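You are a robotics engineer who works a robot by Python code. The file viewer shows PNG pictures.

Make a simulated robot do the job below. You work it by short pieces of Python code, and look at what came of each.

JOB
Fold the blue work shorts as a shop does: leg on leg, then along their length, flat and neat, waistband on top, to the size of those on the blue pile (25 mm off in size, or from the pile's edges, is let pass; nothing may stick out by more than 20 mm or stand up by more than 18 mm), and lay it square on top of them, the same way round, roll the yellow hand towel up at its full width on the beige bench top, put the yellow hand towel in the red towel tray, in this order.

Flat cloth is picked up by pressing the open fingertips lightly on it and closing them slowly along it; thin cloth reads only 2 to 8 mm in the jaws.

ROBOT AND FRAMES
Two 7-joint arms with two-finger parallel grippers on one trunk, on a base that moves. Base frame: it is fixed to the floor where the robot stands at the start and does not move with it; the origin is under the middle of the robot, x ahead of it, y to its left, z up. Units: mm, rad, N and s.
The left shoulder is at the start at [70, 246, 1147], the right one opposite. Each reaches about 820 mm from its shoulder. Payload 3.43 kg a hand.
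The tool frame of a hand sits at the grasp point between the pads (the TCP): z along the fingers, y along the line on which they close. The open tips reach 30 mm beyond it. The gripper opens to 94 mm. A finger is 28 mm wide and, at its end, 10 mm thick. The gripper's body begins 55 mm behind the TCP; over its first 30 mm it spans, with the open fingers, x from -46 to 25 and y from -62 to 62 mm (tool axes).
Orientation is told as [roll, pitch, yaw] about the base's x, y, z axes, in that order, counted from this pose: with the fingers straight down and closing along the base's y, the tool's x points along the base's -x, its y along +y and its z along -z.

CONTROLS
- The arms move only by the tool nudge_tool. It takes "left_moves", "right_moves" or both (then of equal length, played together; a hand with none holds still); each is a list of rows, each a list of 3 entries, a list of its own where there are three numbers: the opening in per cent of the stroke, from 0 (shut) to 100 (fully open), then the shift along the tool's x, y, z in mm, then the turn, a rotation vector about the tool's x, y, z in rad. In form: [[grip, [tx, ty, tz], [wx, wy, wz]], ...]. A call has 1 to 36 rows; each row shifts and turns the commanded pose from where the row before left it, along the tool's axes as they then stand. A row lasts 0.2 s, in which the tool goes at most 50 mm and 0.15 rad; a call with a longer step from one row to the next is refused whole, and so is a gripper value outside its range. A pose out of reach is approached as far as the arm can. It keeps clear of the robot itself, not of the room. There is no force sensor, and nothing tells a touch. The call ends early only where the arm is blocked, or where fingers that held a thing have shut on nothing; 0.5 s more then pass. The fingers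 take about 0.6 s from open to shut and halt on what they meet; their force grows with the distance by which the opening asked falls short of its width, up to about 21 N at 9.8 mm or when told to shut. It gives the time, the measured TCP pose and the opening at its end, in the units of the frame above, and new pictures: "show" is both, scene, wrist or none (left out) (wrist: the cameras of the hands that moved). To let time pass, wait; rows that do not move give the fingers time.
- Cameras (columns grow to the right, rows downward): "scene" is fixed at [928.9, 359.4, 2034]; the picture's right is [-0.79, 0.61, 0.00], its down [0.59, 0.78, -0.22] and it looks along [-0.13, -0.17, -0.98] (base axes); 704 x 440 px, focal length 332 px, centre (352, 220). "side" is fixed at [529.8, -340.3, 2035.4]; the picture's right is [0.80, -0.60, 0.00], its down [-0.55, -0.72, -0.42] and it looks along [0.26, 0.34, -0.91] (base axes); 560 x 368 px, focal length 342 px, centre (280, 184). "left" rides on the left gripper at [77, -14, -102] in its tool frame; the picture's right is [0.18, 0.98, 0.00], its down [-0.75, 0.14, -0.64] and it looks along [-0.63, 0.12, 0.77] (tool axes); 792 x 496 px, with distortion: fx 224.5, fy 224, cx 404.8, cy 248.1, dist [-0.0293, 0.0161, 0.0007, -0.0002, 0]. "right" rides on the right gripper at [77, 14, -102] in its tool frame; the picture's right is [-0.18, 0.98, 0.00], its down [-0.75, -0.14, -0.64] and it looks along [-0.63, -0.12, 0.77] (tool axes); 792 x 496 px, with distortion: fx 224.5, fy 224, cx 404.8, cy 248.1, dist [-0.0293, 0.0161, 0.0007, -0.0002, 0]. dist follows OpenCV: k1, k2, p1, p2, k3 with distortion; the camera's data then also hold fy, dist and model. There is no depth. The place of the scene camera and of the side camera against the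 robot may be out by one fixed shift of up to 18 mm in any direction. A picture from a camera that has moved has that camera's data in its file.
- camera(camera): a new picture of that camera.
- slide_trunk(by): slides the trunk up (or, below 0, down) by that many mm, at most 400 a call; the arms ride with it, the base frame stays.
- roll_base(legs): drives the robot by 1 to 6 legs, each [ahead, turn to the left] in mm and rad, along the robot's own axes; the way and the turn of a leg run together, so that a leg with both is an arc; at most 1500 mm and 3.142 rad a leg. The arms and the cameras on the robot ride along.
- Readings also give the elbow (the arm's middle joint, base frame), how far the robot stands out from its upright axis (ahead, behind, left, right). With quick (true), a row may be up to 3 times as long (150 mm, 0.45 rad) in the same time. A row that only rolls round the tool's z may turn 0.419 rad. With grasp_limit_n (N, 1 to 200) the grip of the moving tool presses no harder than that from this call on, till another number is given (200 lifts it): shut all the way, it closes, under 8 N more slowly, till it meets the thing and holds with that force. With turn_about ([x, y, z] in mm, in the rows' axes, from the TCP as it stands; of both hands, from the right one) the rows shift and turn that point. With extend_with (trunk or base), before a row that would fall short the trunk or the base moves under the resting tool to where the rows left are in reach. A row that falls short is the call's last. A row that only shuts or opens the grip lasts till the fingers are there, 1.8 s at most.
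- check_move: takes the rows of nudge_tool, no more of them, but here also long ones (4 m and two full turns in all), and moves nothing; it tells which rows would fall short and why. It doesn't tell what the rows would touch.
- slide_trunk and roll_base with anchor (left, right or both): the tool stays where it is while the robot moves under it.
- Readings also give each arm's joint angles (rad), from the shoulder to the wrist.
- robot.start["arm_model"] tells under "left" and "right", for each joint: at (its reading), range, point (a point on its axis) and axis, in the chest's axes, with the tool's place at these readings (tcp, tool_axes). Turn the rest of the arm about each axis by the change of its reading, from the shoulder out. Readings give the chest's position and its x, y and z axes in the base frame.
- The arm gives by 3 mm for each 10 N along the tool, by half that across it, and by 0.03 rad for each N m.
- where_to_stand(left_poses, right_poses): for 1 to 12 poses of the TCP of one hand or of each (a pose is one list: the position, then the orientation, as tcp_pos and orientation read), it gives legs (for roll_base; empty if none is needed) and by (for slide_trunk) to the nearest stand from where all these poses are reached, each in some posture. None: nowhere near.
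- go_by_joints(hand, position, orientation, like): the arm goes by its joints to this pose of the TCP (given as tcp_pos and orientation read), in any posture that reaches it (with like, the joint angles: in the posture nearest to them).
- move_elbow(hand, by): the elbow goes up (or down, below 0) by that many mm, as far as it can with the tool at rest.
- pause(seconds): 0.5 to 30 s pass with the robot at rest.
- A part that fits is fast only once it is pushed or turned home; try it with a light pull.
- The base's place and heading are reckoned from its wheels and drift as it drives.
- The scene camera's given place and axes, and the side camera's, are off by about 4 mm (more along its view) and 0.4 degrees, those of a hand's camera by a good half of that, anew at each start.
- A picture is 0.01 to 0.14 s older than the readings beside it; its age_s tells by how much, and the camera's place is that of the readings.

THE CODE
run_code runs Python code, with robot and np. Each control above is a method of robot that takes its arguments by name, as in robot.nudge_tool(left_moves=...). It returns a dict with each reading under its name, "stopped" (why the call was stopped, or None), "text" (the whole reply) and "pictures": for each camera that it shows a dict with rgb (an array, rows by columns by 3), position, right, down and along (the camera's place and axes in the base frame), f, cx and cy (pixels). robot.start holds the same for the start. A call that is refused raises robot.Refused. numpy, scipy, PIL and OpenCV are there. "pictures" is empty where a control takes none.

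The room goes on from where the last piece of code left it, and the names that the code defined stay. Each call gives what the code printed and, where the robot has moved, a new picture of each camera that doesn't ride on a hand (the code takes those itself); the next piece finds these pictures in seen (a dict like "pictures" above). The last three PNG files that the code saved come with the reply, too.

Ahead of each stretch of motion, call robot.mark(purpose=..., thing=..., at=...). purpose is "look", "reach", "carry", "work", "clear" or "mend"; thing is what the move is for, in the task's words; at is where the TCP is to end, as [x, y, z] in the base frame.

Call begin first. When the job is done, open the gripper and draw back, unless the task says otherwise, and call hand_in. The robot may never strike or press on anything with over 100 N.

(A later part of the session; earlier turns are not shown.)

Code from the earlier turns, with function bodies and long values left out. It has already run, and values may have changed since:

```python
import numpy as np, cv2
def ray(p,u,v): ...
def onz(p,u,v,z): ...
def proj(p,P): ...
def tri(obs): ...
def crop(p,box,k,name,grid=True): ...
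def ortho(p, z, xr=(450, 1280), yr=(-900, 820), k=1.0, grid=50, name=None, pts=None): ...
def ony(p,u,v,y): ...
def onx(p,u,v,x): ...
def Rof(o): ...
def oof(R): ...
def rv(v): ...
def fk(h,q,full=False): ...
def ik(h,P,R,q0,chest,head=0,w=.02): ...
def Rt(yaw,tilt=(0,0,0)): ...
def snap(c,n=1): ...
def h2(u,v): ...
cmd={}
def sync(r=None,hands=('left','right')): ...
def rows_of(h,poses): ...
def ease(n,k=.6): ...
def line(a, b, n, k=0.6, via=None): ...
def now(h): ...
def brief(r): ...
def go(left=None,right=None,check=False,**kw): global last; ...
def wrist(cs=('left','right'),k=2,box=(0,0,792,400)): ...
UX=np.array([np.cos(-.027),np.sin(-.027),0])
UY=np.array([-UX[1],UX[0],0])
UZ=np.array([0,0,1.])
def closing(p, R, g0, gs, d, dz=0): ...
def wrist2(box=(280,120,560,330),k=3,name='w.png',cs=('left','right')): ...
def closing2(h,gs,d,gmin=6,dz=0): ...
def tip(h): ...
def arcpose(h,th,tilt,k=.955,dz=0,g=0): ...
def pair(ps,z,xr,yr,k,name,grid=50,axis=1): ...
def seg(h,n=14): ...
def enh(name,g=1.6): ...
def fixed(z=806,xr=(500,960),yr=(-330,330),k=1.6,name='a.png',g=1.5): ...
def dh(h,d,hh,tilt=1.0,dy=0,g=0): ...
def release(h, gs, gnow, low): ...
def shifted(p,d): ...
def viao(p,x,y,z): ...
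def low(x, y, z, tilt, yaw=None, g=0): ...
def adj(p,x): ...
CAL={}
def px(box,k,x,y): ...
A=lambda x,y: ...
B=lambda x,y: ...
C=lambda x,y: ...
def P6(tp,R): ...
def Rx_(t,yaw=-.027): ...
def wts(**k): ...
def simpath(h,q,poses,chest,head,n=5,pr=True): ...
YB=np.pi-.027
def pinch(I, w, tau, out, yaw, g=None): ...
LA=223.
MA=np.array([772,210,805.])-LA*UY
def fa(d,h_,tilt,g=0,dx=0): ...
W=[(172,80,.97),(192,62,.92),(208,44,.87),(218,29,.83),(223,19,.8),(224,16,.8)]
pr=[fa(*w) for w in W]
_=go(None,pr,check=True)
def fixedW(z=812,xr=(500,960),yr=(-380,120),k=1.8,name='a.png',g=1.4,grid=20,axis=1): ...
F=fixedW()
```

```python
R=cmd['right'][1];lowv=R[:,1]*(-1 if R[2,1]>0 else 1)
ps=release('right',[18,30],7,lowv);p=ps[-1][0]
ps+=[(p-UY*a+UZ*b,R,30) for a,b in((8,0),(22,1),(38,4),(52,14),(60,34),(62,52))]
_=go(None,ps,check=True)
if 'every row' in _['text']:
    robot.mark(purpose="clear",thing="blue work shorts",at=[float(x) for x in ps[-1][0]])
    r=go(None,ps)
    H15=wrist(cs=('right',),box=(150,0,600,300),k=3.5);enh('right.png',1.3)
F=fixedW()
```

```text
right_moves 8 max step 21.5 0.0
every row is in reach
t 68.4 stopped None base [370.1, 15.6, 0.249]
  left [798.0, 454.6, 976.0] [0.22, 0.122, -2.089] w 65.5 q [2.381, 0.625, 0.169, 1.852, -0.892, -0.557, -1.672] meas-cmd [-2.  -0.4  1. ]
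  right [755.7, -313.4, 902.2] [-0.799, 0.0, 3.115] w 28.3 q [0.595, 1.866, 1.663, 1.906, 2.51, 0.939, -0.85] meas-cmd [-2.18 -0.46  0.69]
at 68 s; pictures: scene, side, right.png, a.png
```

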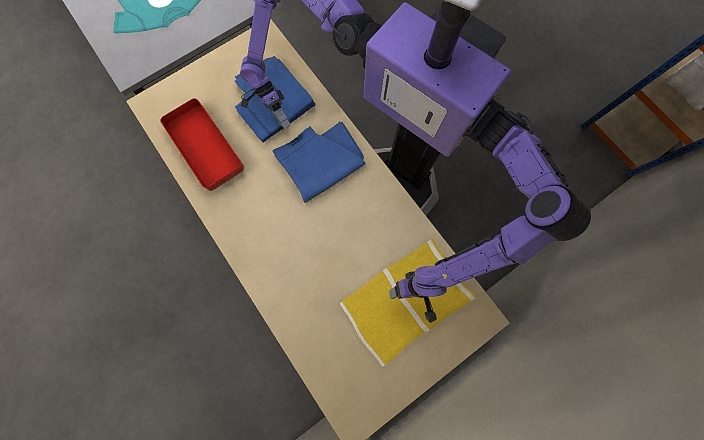

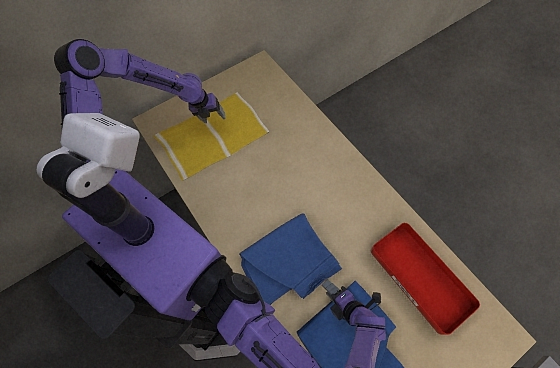

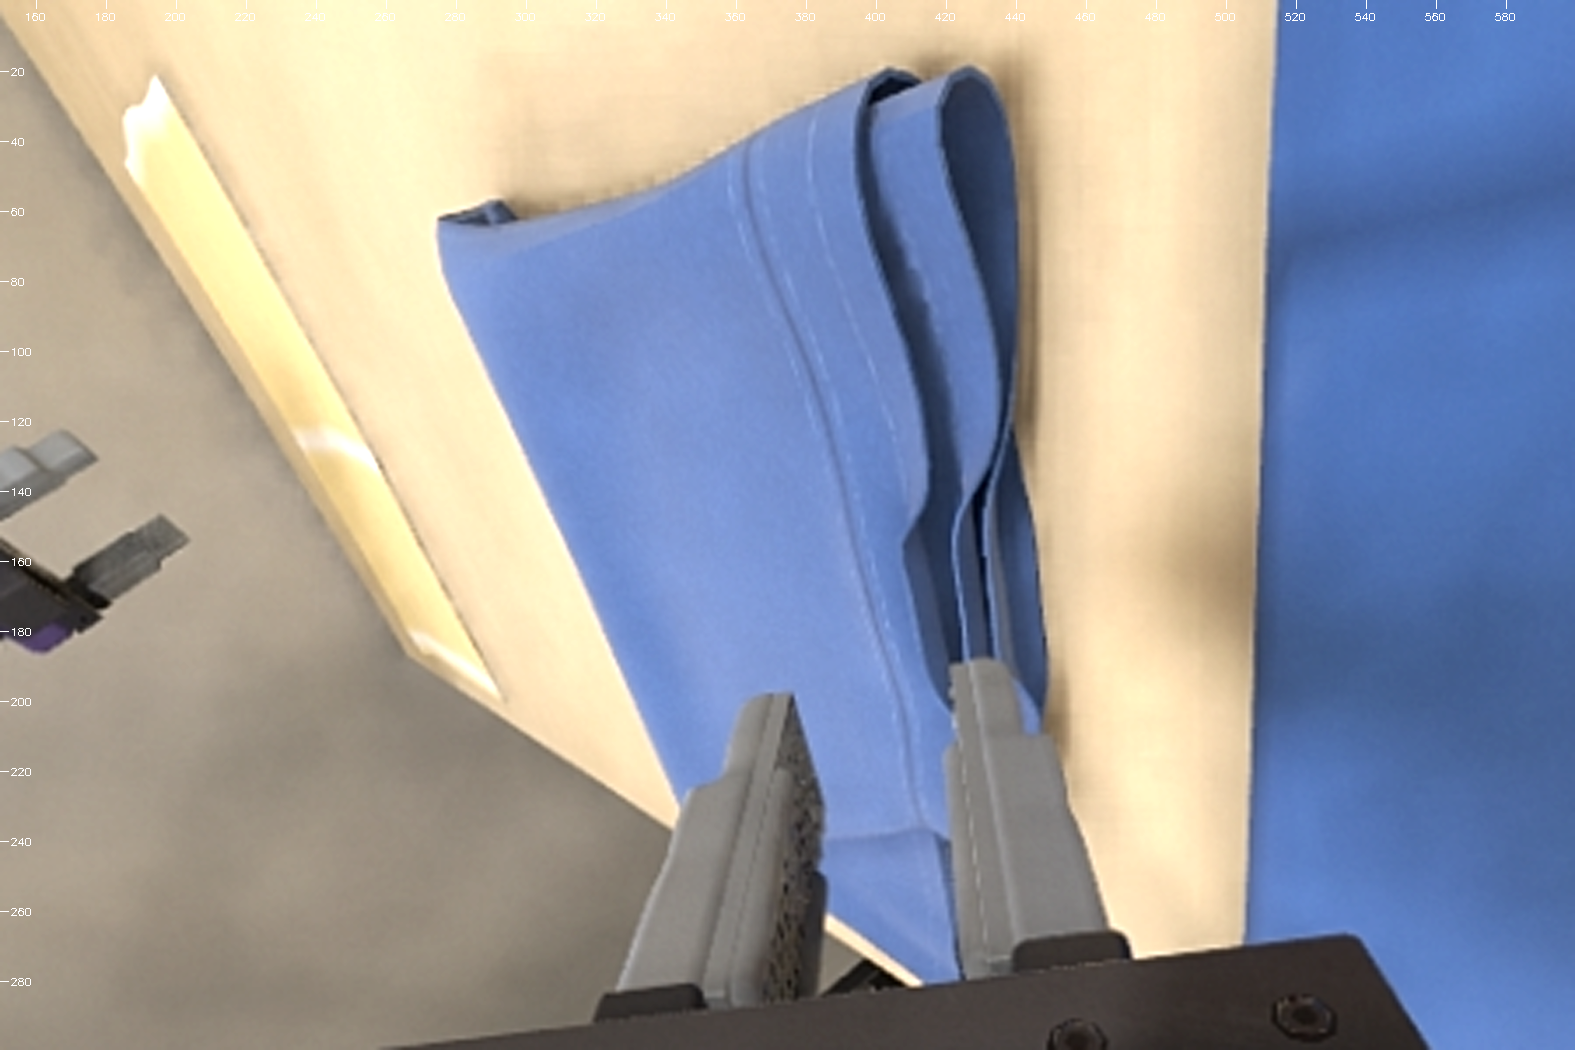

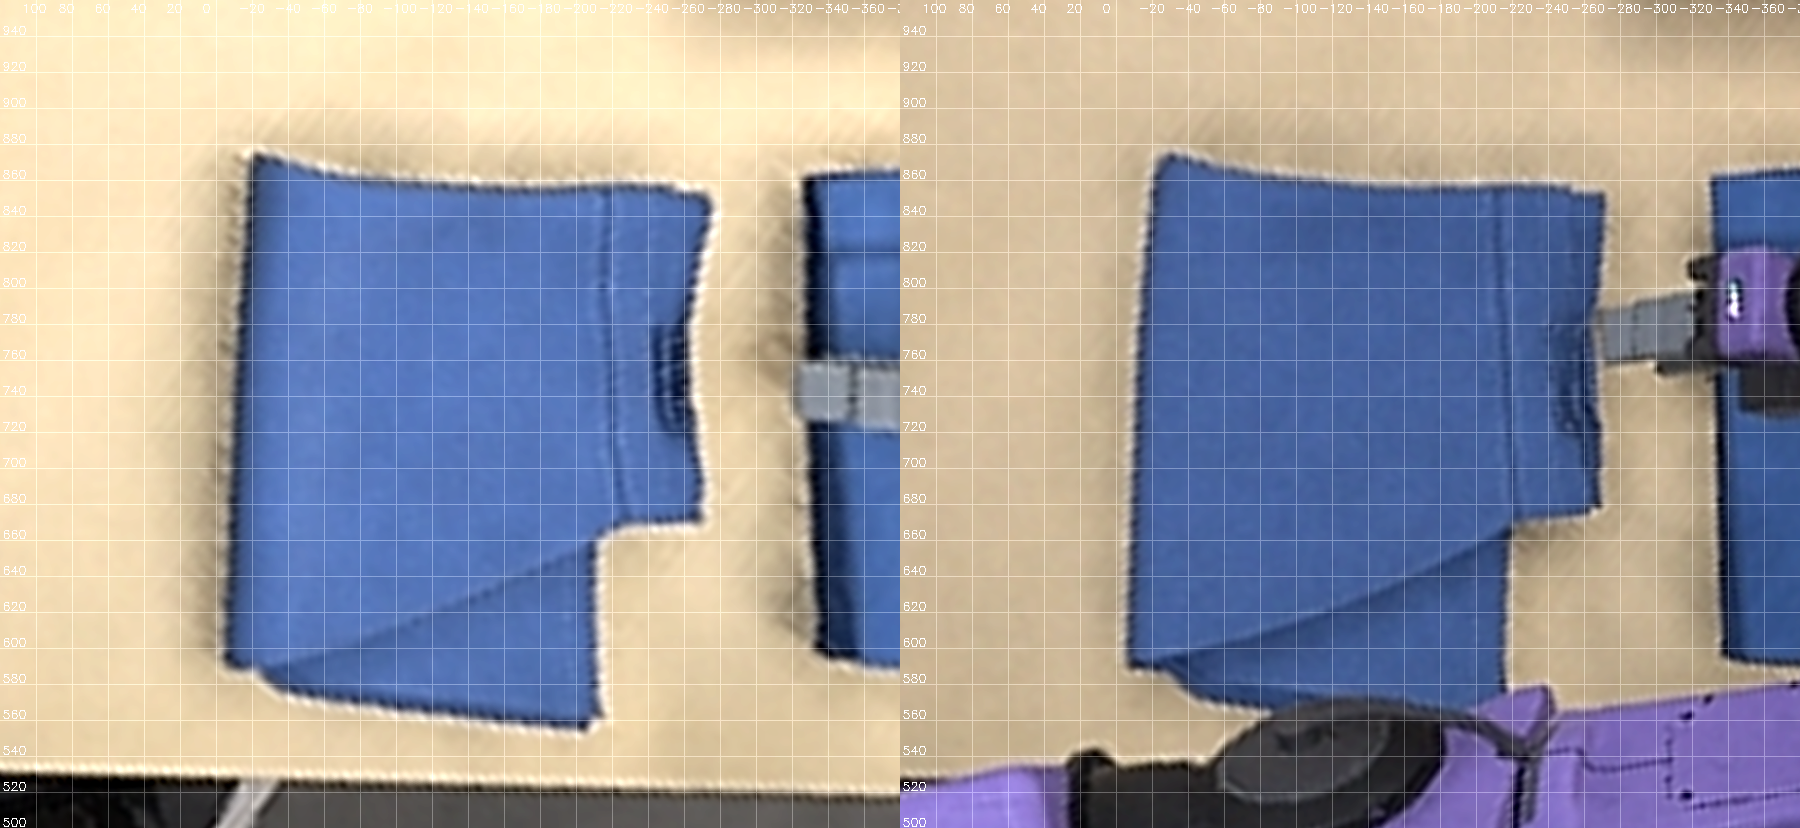

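```python
p=H15['right']
def ct(x,y): return px((150,0),3.5,x,y)
for n,xy,X in (('long loop top',(937,105),845),('long loop apex',(968,68),856),('long loop bottom',(1015,200),825),('short loop top',(858,110),848),('mid short',(903,545),765),('mid long',(955,545),765),('mid long2',(985,545),765),('mid bottom',(1045,640),745)):
    print(n,[onx(p,*ct(*xy),X+d) for d in(-6,6)], [ony(p,*ct(*xy),y) for y in((-256,) if 'short' in n else (-272,))])
print('fold corner',tri([(shifted(p,[0,3,0]),*ct(438,222)),(F['scene'],*viao(F['scene'],872,-22,812)),(F['side'],*viao(F['side'],872,-28,812))]))
print('fold corner outer',tri([(F['scene'],*viao(F['scene'],590,-8,812)),(F['side'],*viao(F['side'],591,-8,812))]))
```

```text
long loop top [array([ 839.  , -336.4 ,  894.13]), array([ 851.  , -248.78,  798.73])] [array([ 847.82, -272.  ,  824.01])]
long loop apex [array([ 850.  , -282.94,  827.7 ]), array([ 862.  , -211.76,  745.18])] [array([ 851.84, -272.  ,  815.02])]
long loop bottom [array([  819.  , -1018.44,  1727.91]), array([ 831.  , -366.61,  922.22])] [array([ 832.74, -272.  ,  805.27])]
short loop top [array([ 842.  , -318.32,  886.26]), array([ 854.  , -234.64,  807.4 ])] [array([ 850.94, -256.  ,  827.53])]
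mid short [array([ 759.  , -212.12,  798.42]), array([ 771.  , -243.56,  826.  ])] [array([ 775.75, -256.  ,  836.91])]
mid long [array([ 759.  , -230.52,  794.76]), array([ 771.  , -258.87,  822.95])] [array([ 776.56, -272.  ,  836.01])]
mid long2 [array([ 759.  , -240.42,  792.77]), array([ 771. , -267.1,  821.3])] [array([ 773.2 , -272.  ,  826.53])]
mid bottom [array([ 739.  , -267.52,  803.22]), array([ 751.  , -284.8 ,  824.13])] [array([ 742.11, -272.  ,  808.65])]
fold corner (array([871.13, -24.16, 820.7 ]), [3.4, 4.8, 6.0])
fold corner outer (array([590.61,  -7.97, 812.61]), [0.4, 0.4])
at 68 s; pictures: none, as the robot has not moved
```

```python
def tp(x,y,z,R,g=0): return (np.array([x,y,z],float)-30*R[:,2],R,g)
T=.25;Rp=Rx_(T,YB)
# tip centre is 2.5 above the low corner
pr=line(now('right'),tp(755,-226,816,Rp),7,via=[[756,-262,905],[755,-236,885]],k=.5)
pr=[(p_,R_,max(0,30-10*(i+1))) for i,(p_,R_,g) in enumerate(pr)]
pr+=[tp(755,y,z,Rp) for y,z in((-230,812),(-238,810.5),(-246,809.5),(-252,807),(-253,804.5),(-253,804.5))]
Rq=Rx_(.08,YB)
pr+=[tp(757,-253,822,Rp),tp(780,-253,842,Rx_(.19,YB)),tp(818,-254,846,Rx_(.13,YB)),tp(841,-255,834,Rq),tp(843,-255,816,Rq),tp(843,-255,806,Rq),tp(843,-255,803,Rq),tp(843,-255,803,Rq)]
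_=go(None,pr,check=True)
if 'every row' in _['text']:
    robot.mark(purpose="work",thing="blue work shorts",at=[843,-257,833])
    r=go(None,pr)
    H16=wrist(cs=('right',),box=(150,40,600,300),k=3.5);enh('right.png',1.3)
```

```text
right_moves 21 max step 38.3 0.1
every row is in reach
t 72.7 stopped None base [370.0, 15.6, 0.249]
  left [797.2, 455.0, 976.2] [0.222, 0.122, -2.089] w 65.5 q [2.377, 0.625, 0.169, 1.852, -0.894, -0.553, -1.67] meas-cmd [-2.8  0.   1.2]
  right [841.4, -257.6, 836.4] [-0.082, 0.005, 3.115] w 0.0 q [0.485, 1.396, 2.079, 1.897, 0.934, 1.216, 0.456] meas-cmd [-1.54 -0.2   3.5 ]
at 73 s; pictures: scene, side, right.png
```

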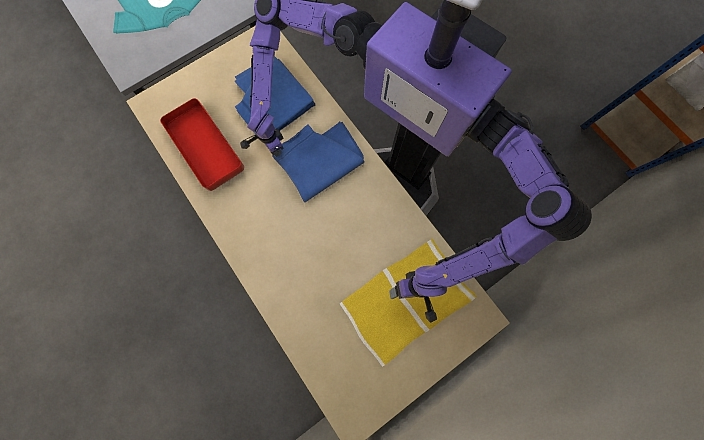

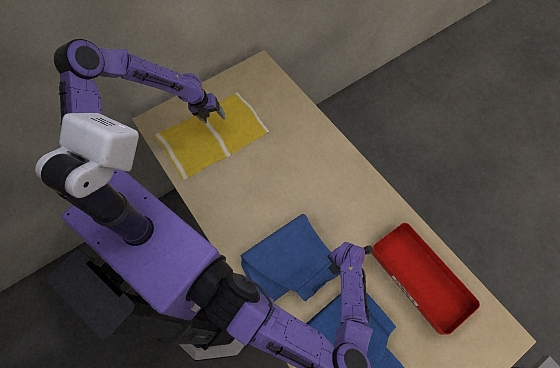

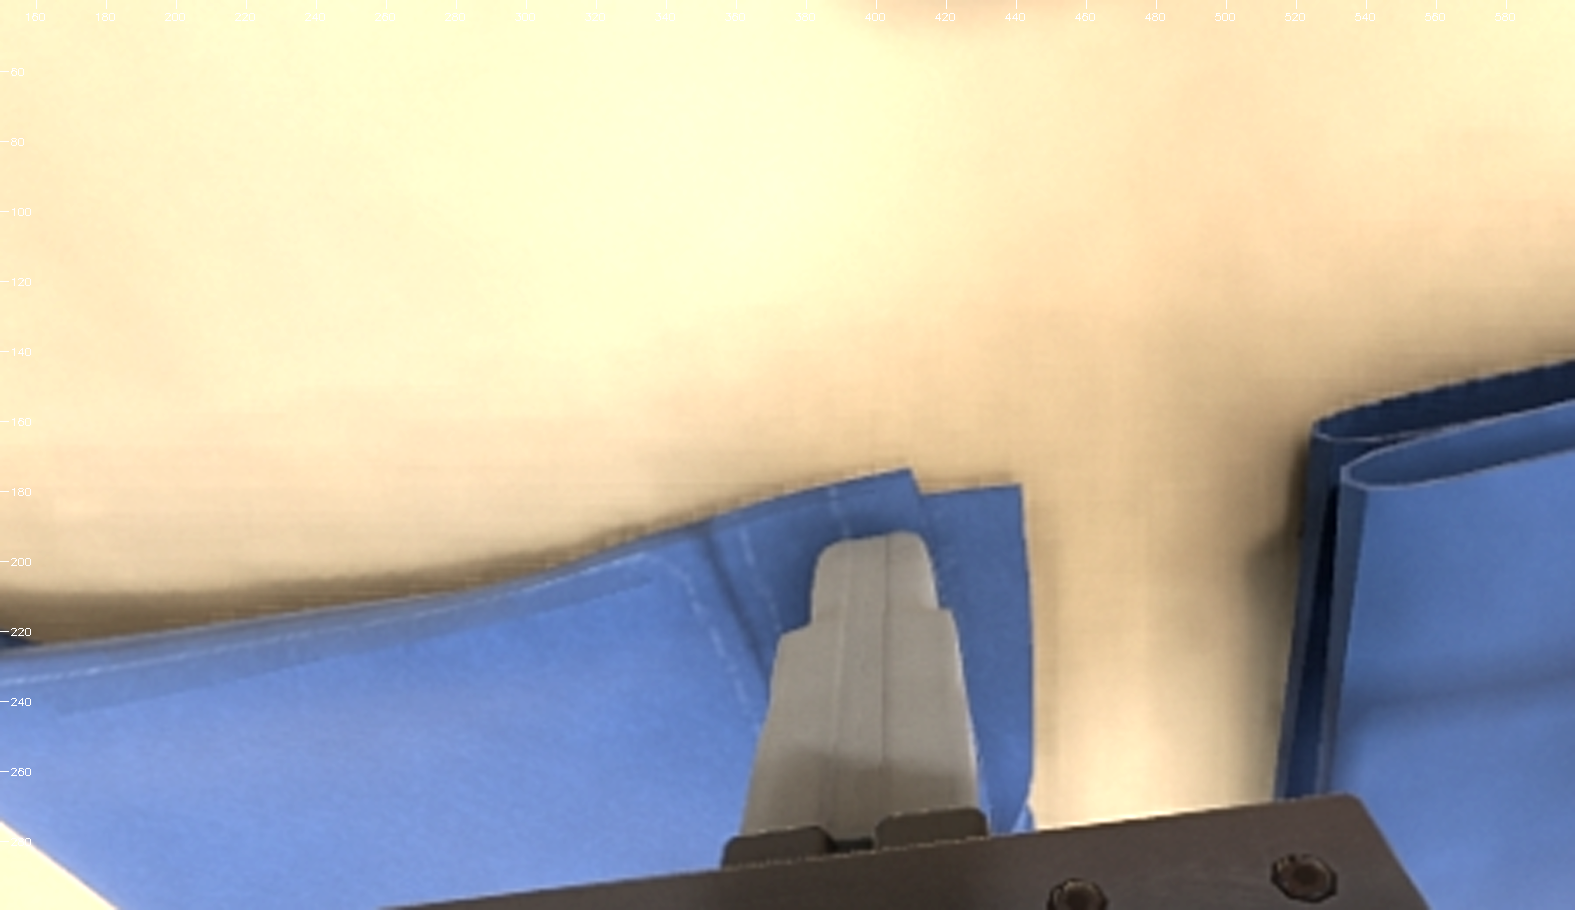

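```python
RB=Rx_(-.18,YB)
pr=line(now('right'),tp(627,-31,848,RB,56),16,via=[[843,-256,935],[800,-240,925],[640,-60,930]],k=.4)
pl=line(now('left'),tp(832,-40,848,RB,56),16,via=[[830,60,985]],k=.4)
_=go(pl,pr,check=True)
if 'every row' in _['text']:
    robot.mark(purpose="reach",thing="blue work shorts",at=[627,-26,838])
    r=go(pl[:5],pr[:5]);H17a=snap('right',3);F1=fixedW(name='b.png')
    crop(H17a,(150,0,600,300),3.5,'c.png');enh('c.png',1.3)
    print(cmd['right'][0])
```

```text
left_moves 16 max step 43.9 0.083
right_moves 16 max step 37.3 0.02
every row is in reach
t 74.4 stopped None base [370.0, 15.6, 0.249]
  left [811.9, 258.4, 972.1] [0.196, 0.1, -2.382] w 62.4 q [2.297, 0.218, 0.428, 1.93, -0.876, -0.489, -1.501] meas-cmd [-2.56 -1.2   0.55]
  right [817.7, -239.8, 904.6] [-0.007, 0.002, 3.116] w 14.2 q [0.592, 1.504, 2.089, 2.138, 0.853, 1.436, 0.536] meas-cmd [-1.3  -0.58  0.63]
[ 819.   -239.22  903.97]
at 74 s; pictures: scene, side, b.png, c.png
```

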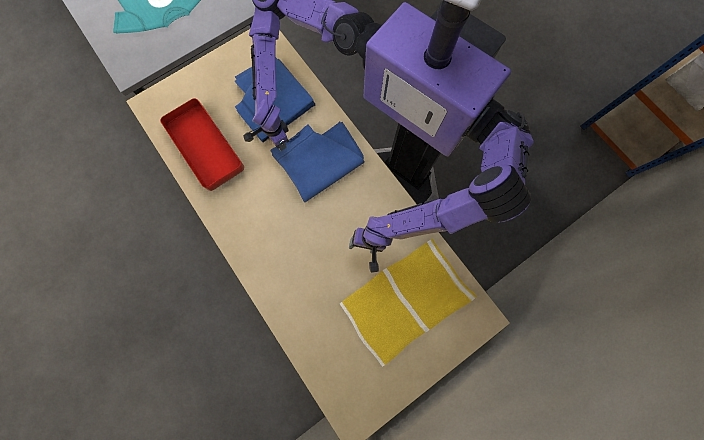

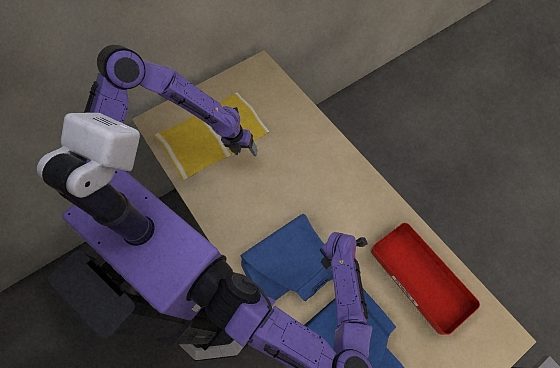

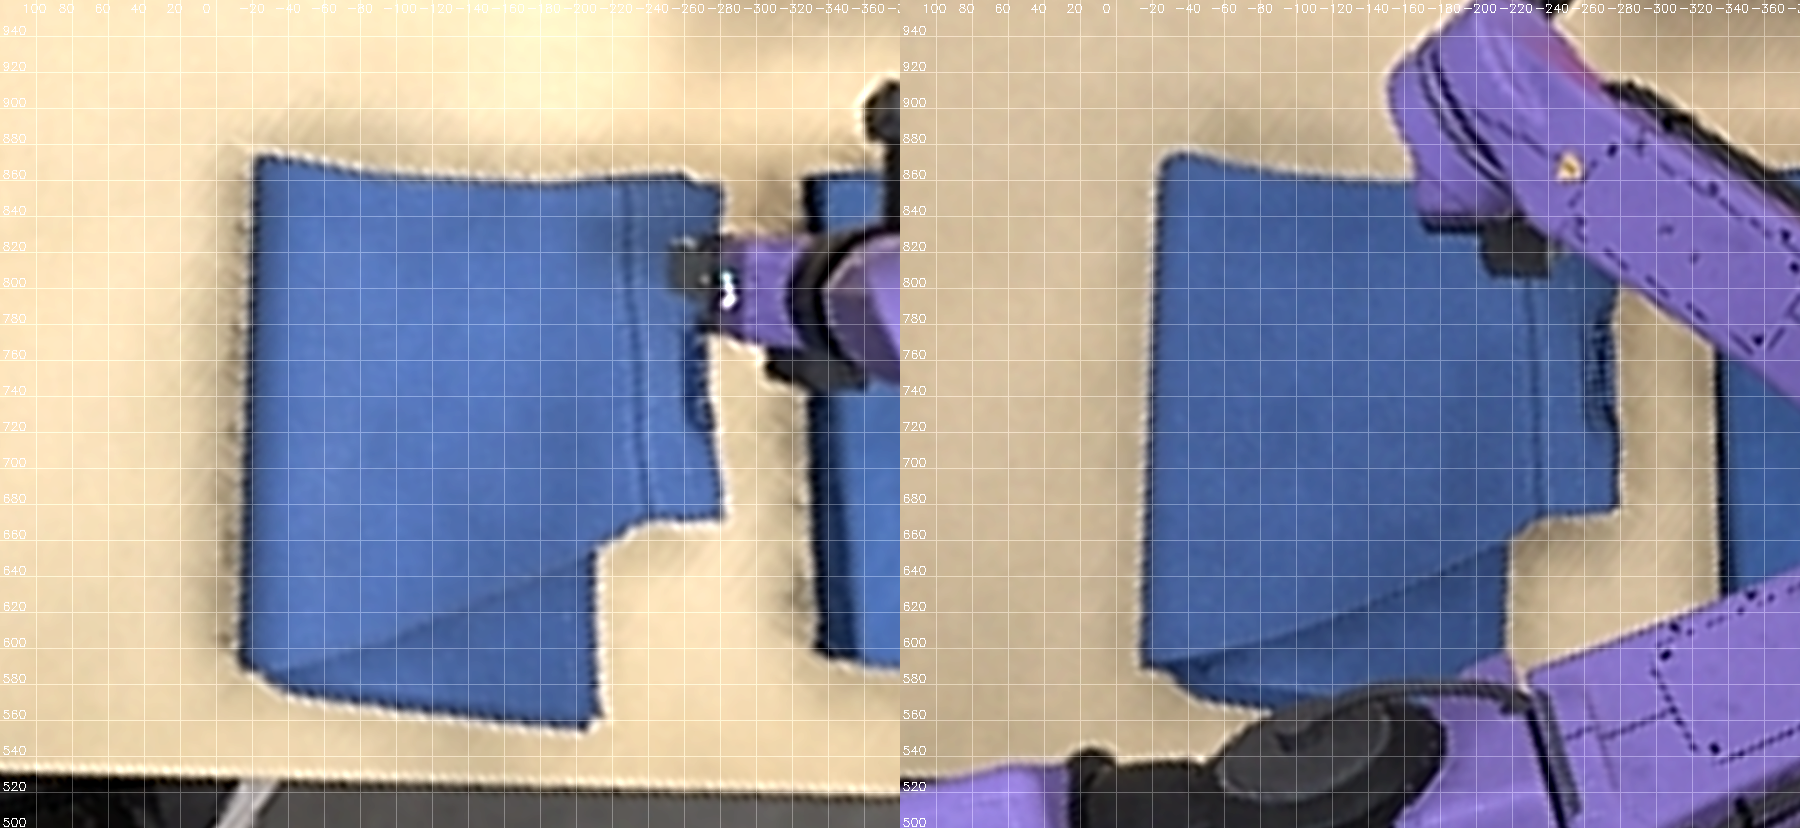

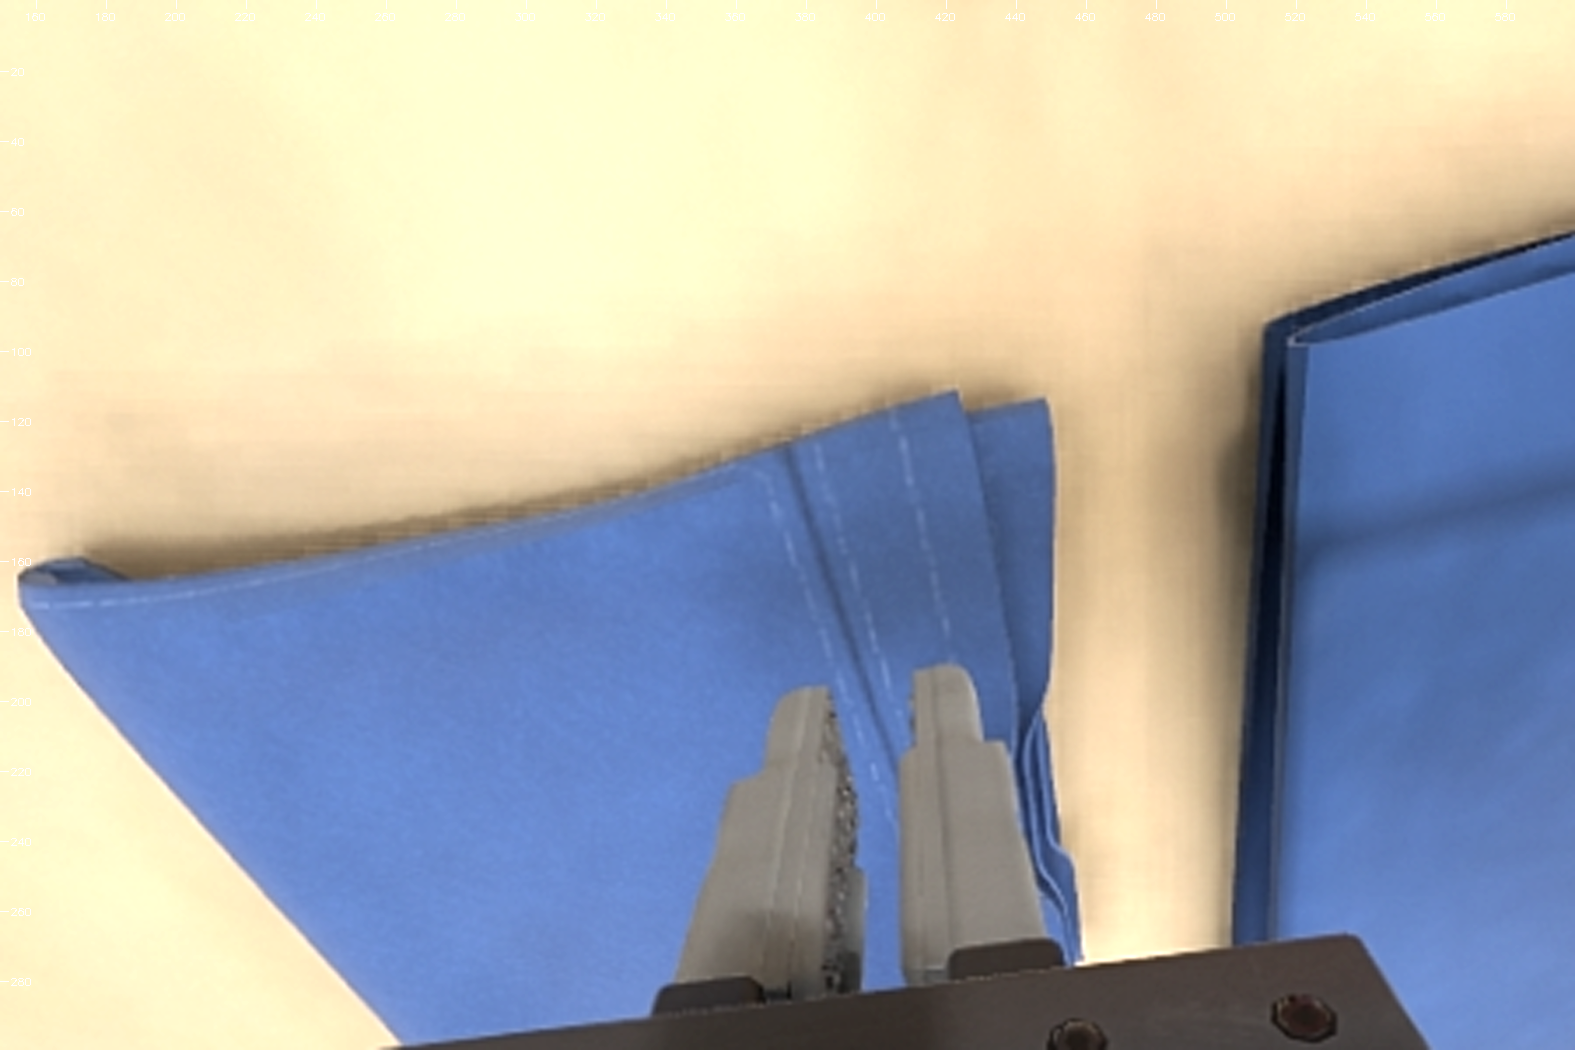

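```python
r=go(pl[5:],pr[5:])
H17=wrist(box=(150,0,650,300),k=3);enh('right.png',1.3);enh('left.png',1.3)
pair([H17['left'],H17['right']],810,(560,920),(-130,50),3,'a.png',grid=20);enh('a.png',1.3)
```

```text
t 77.2 stopped None base [370.0, 15.6, 0.249]
  left [829.9, -35.5, 878.2] [0.178, 0.002, 3.114] w 53.3 q [1.614, -0.314, 0.901, 1.122, -0.806, -0.976, -1.93] meas-cmd [-2.24 -0.87  0.68]
  right [624.9, -26.8, 877.4] [0.182, 0.002, 3.114] w 53.0 q [0.684, 0.693, 1.637, 2.321, -0.061, 2.299, 1.019] meas-cmd [-2.24 -1.17 -0.12]
at 77 s; pictures: scene, side, right.png, left.png, a.png
```

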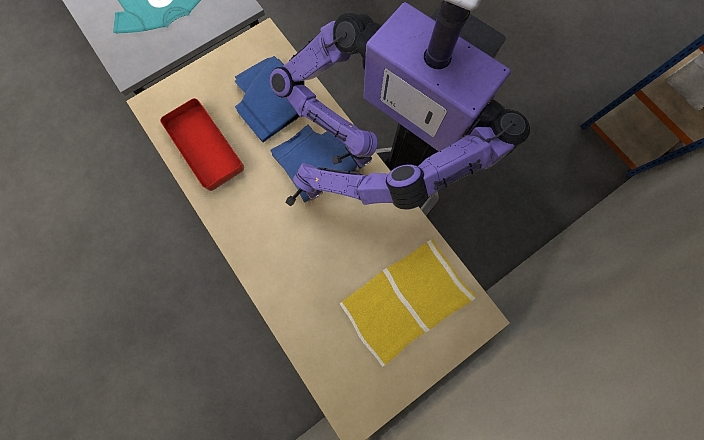

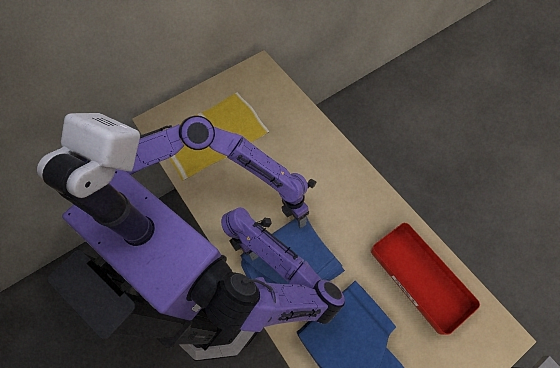

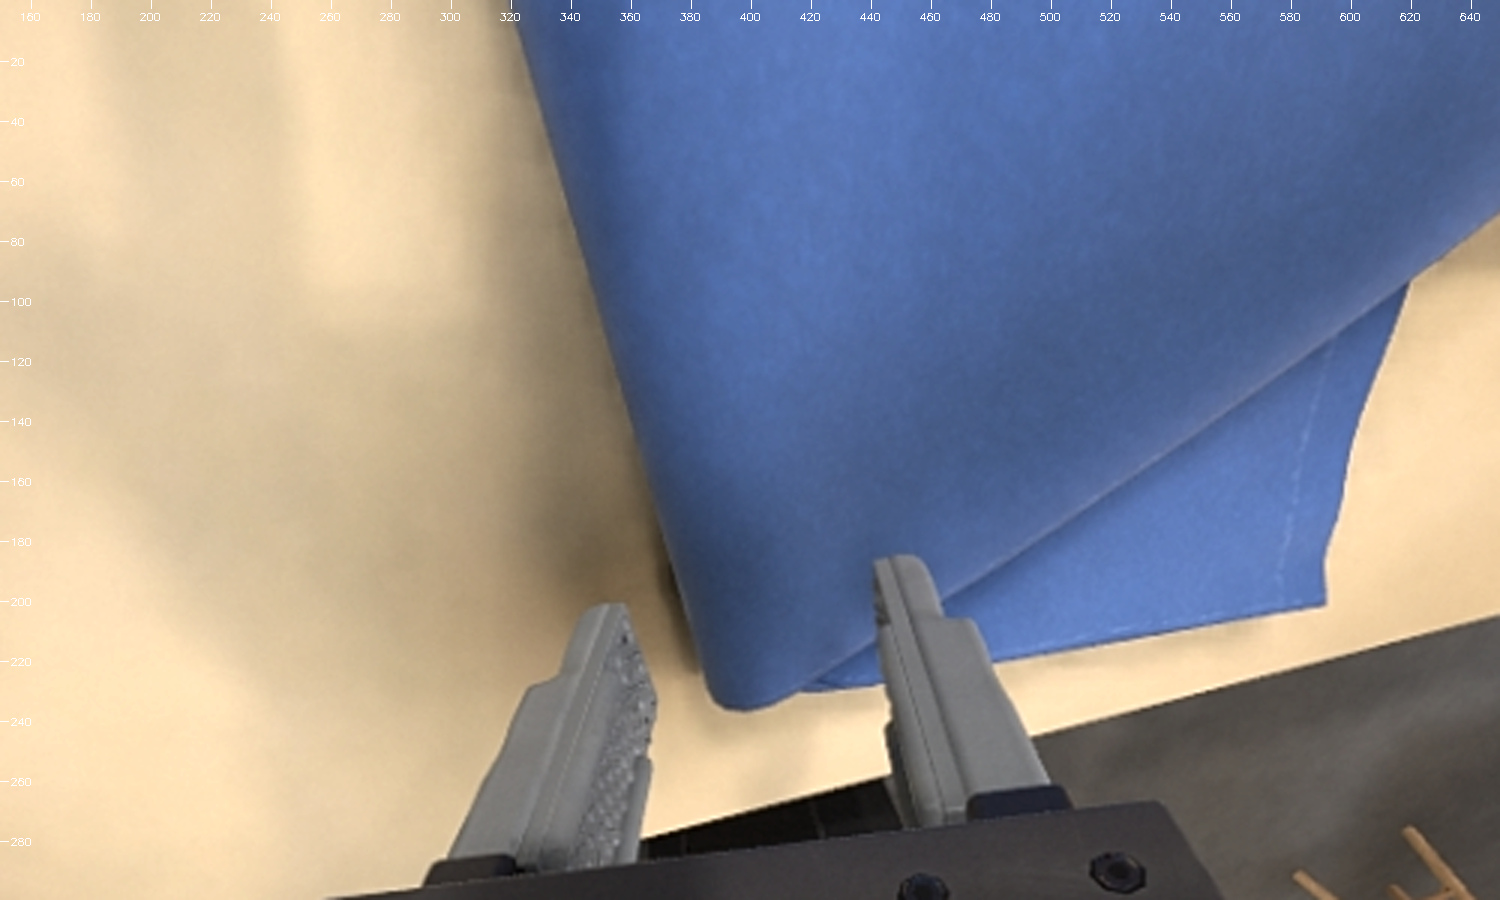

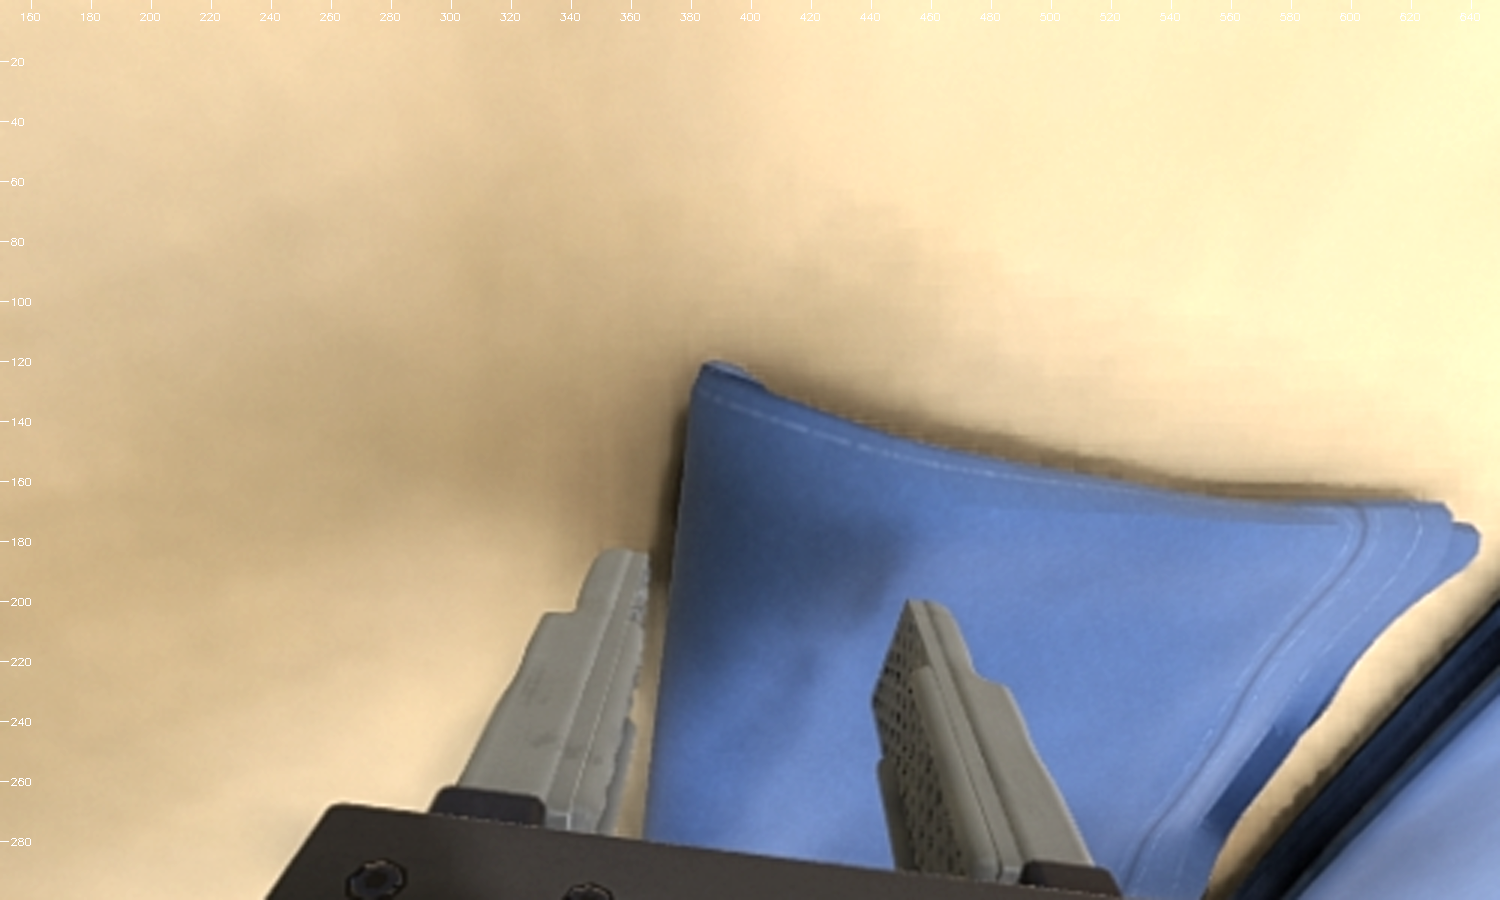

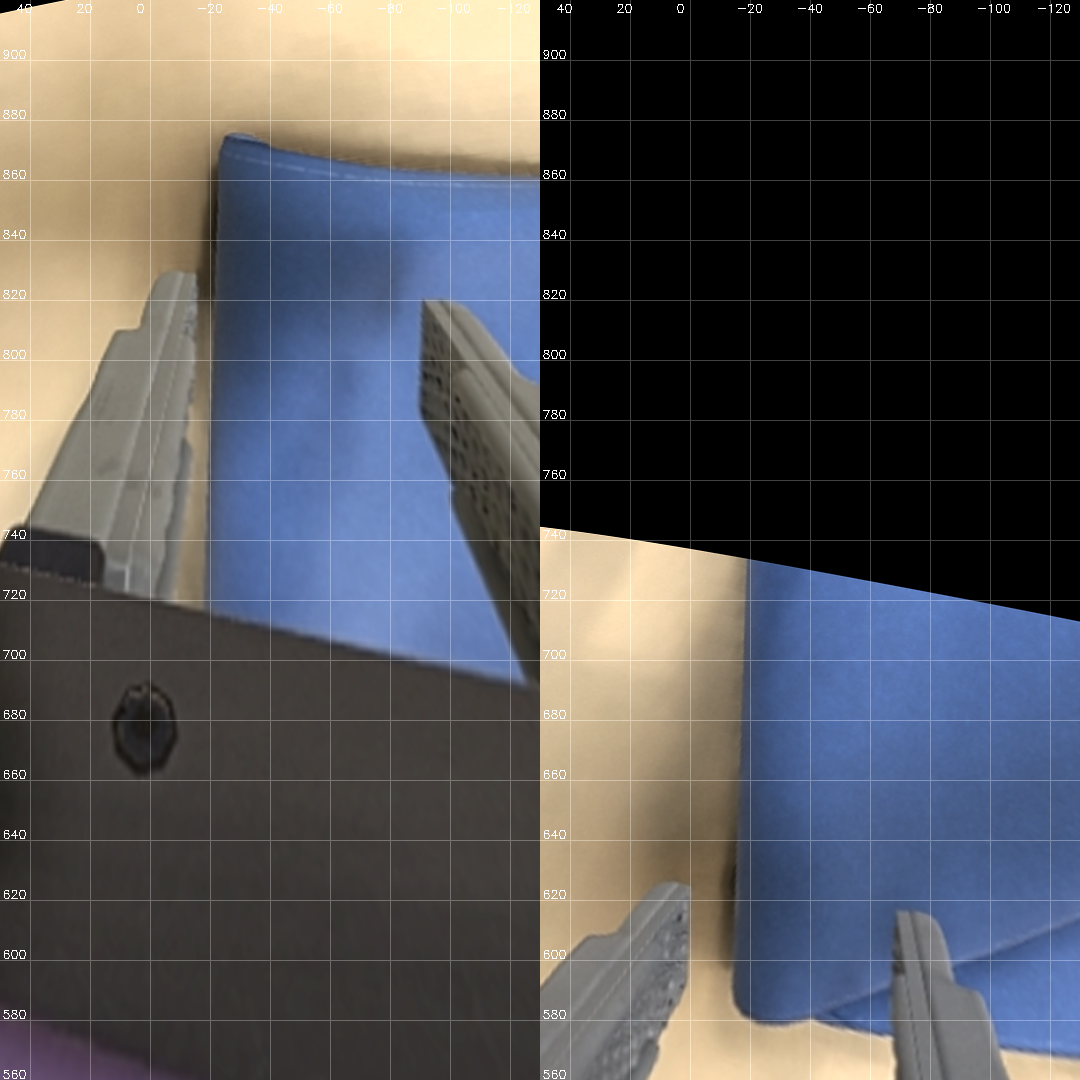

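```python
IB={'left':np.array([840,-64,809.]),'right':np.array([629,-57,809.5])}
ps={h:line(now(h),pinch(IB[h],52,.18,UY,YB),5,k=1) for h in IB}
cl={h:[pinch(IB[h],w,t,UY,YB) for w,t in((47,.195),(42,.215),(37,.24),(32,.27),(27,.31))] for h in IB}
cl2={h:[pinch(IB[h],w,t,UY,YB) for w,t in((22,.36),(18,.41))]+[pinch(IB[h],15,.44,UY,YB,g=g) for g in(12,5,0)] for h in IB}
_=go(ps['left']+cl['left']+cl2['left'],ps['right']+cl['right']+cl2['right'],check=True)
if 'every row' in _['text']:
    robot.mark(purpose="reach",thing="blue work shorts",at=[629,-26,834])
    r=go(ps['left']+cl['left'],ps['right']+cl['right'])
    H18=wrist2(box=(290,80,510,290),k=4);enh('w.png',1.4)
```

```text
left_moves 15 max step 13.8 0.05
right_moves 15 max step 13.4 0.05
every row is in reach
t 79.7 stopped None base [370.1, 15.6, 0.249]
  left [838.7, -40.5, 835.8] [0.302, -0.002, 3.114] w 27.8 q [1.414, -0.278, 0.958, 0.979, -0.883, -0.911, -2.087] meas-cmd [-1.89  1.5   2.35]
  right [627.7, -34.0, 835.9] [0.3, 0.002, 3.115] w 28.3 q [0.688, 0.635, 1.553, 2.168, -0.084, 2.299, 1.004] meas-cmd [-1.89  1.    1.95]
at 80 s; pictures: scene, side, w.png
```

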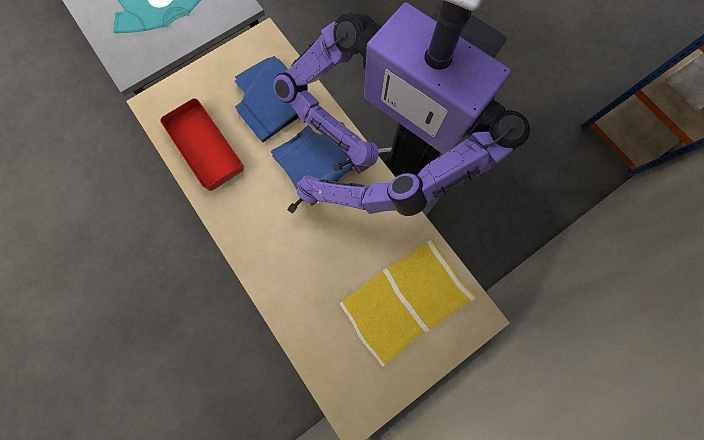

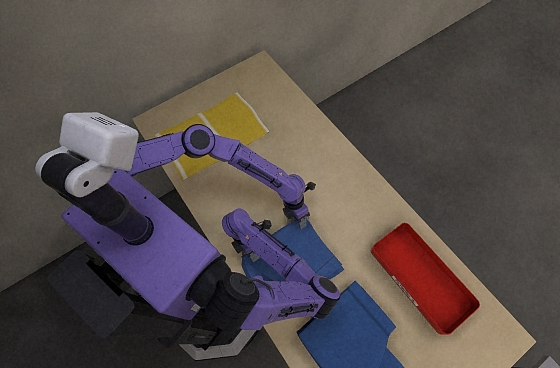

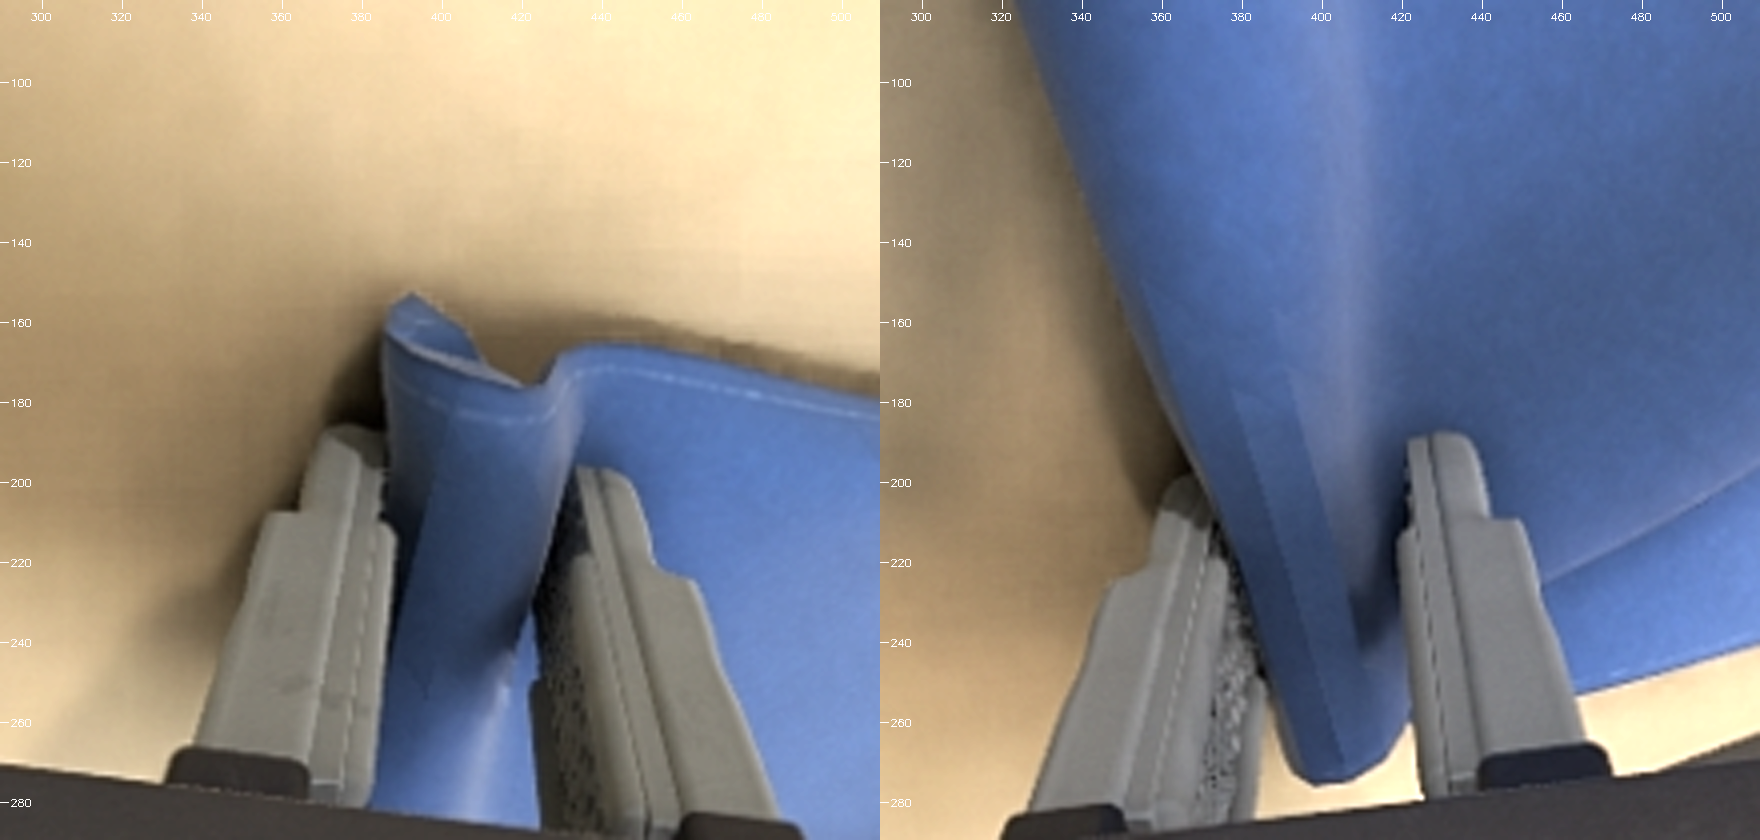

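```python
p=snap('left',5);crop(p,(355,135,465,225),12,'a.png');enh('a.png',1.5)
q=snap('right',5);crop(q,(340,150,460,290),8,'b.png');enh('b.png',1.6)
for n,uv,X in(('kink low',(393,153),875),('left',(386,163),873),('mid',(400,171),871),('top',(421,177),868),('foot',(434,167),865),('flat',(480,171),862),('under',(409,168),865)):
    print(n,onx(p,*uv,X),onx(p,*uv,X-5))
for uv in((385,245),(391,268),(397,274),(408,275),(418,268),(422,260)): print(uv,onx(q,*uv,590))
```

```text
kink low [875.   -35.85 804.07] [870.   -40.48 789.08]
left [873.   -29.55 814.3 ] [868.   -33.24 801.16]
mid [871.   -36.18 819.36] [866.   -40.43 807.35]
top [868.   -48.9  819.37] [863.  -54.2 808.1]
foot [865.   -67.52 796.31] [860.   -74.31 783.47]
flat [ 862.   -108.22  792.04] [ 857.   -118.36  779.51]
under [865.  -48.7 799.8] [860.   -53.67 787.3 ]
(385, 245) [590.   -23.95 784.9 ]
(391, 268) [590.   -21.79 814.2 ]
(397, 274) [590.   -24.28 822.32]
(408, 275) [590.   -31.21 827.12]
(418, 268) [590.   -39.87 824.17]
(422, 260) [590.   -45.35 817.88]
at 80 s; pictures: a.png, b.png
```

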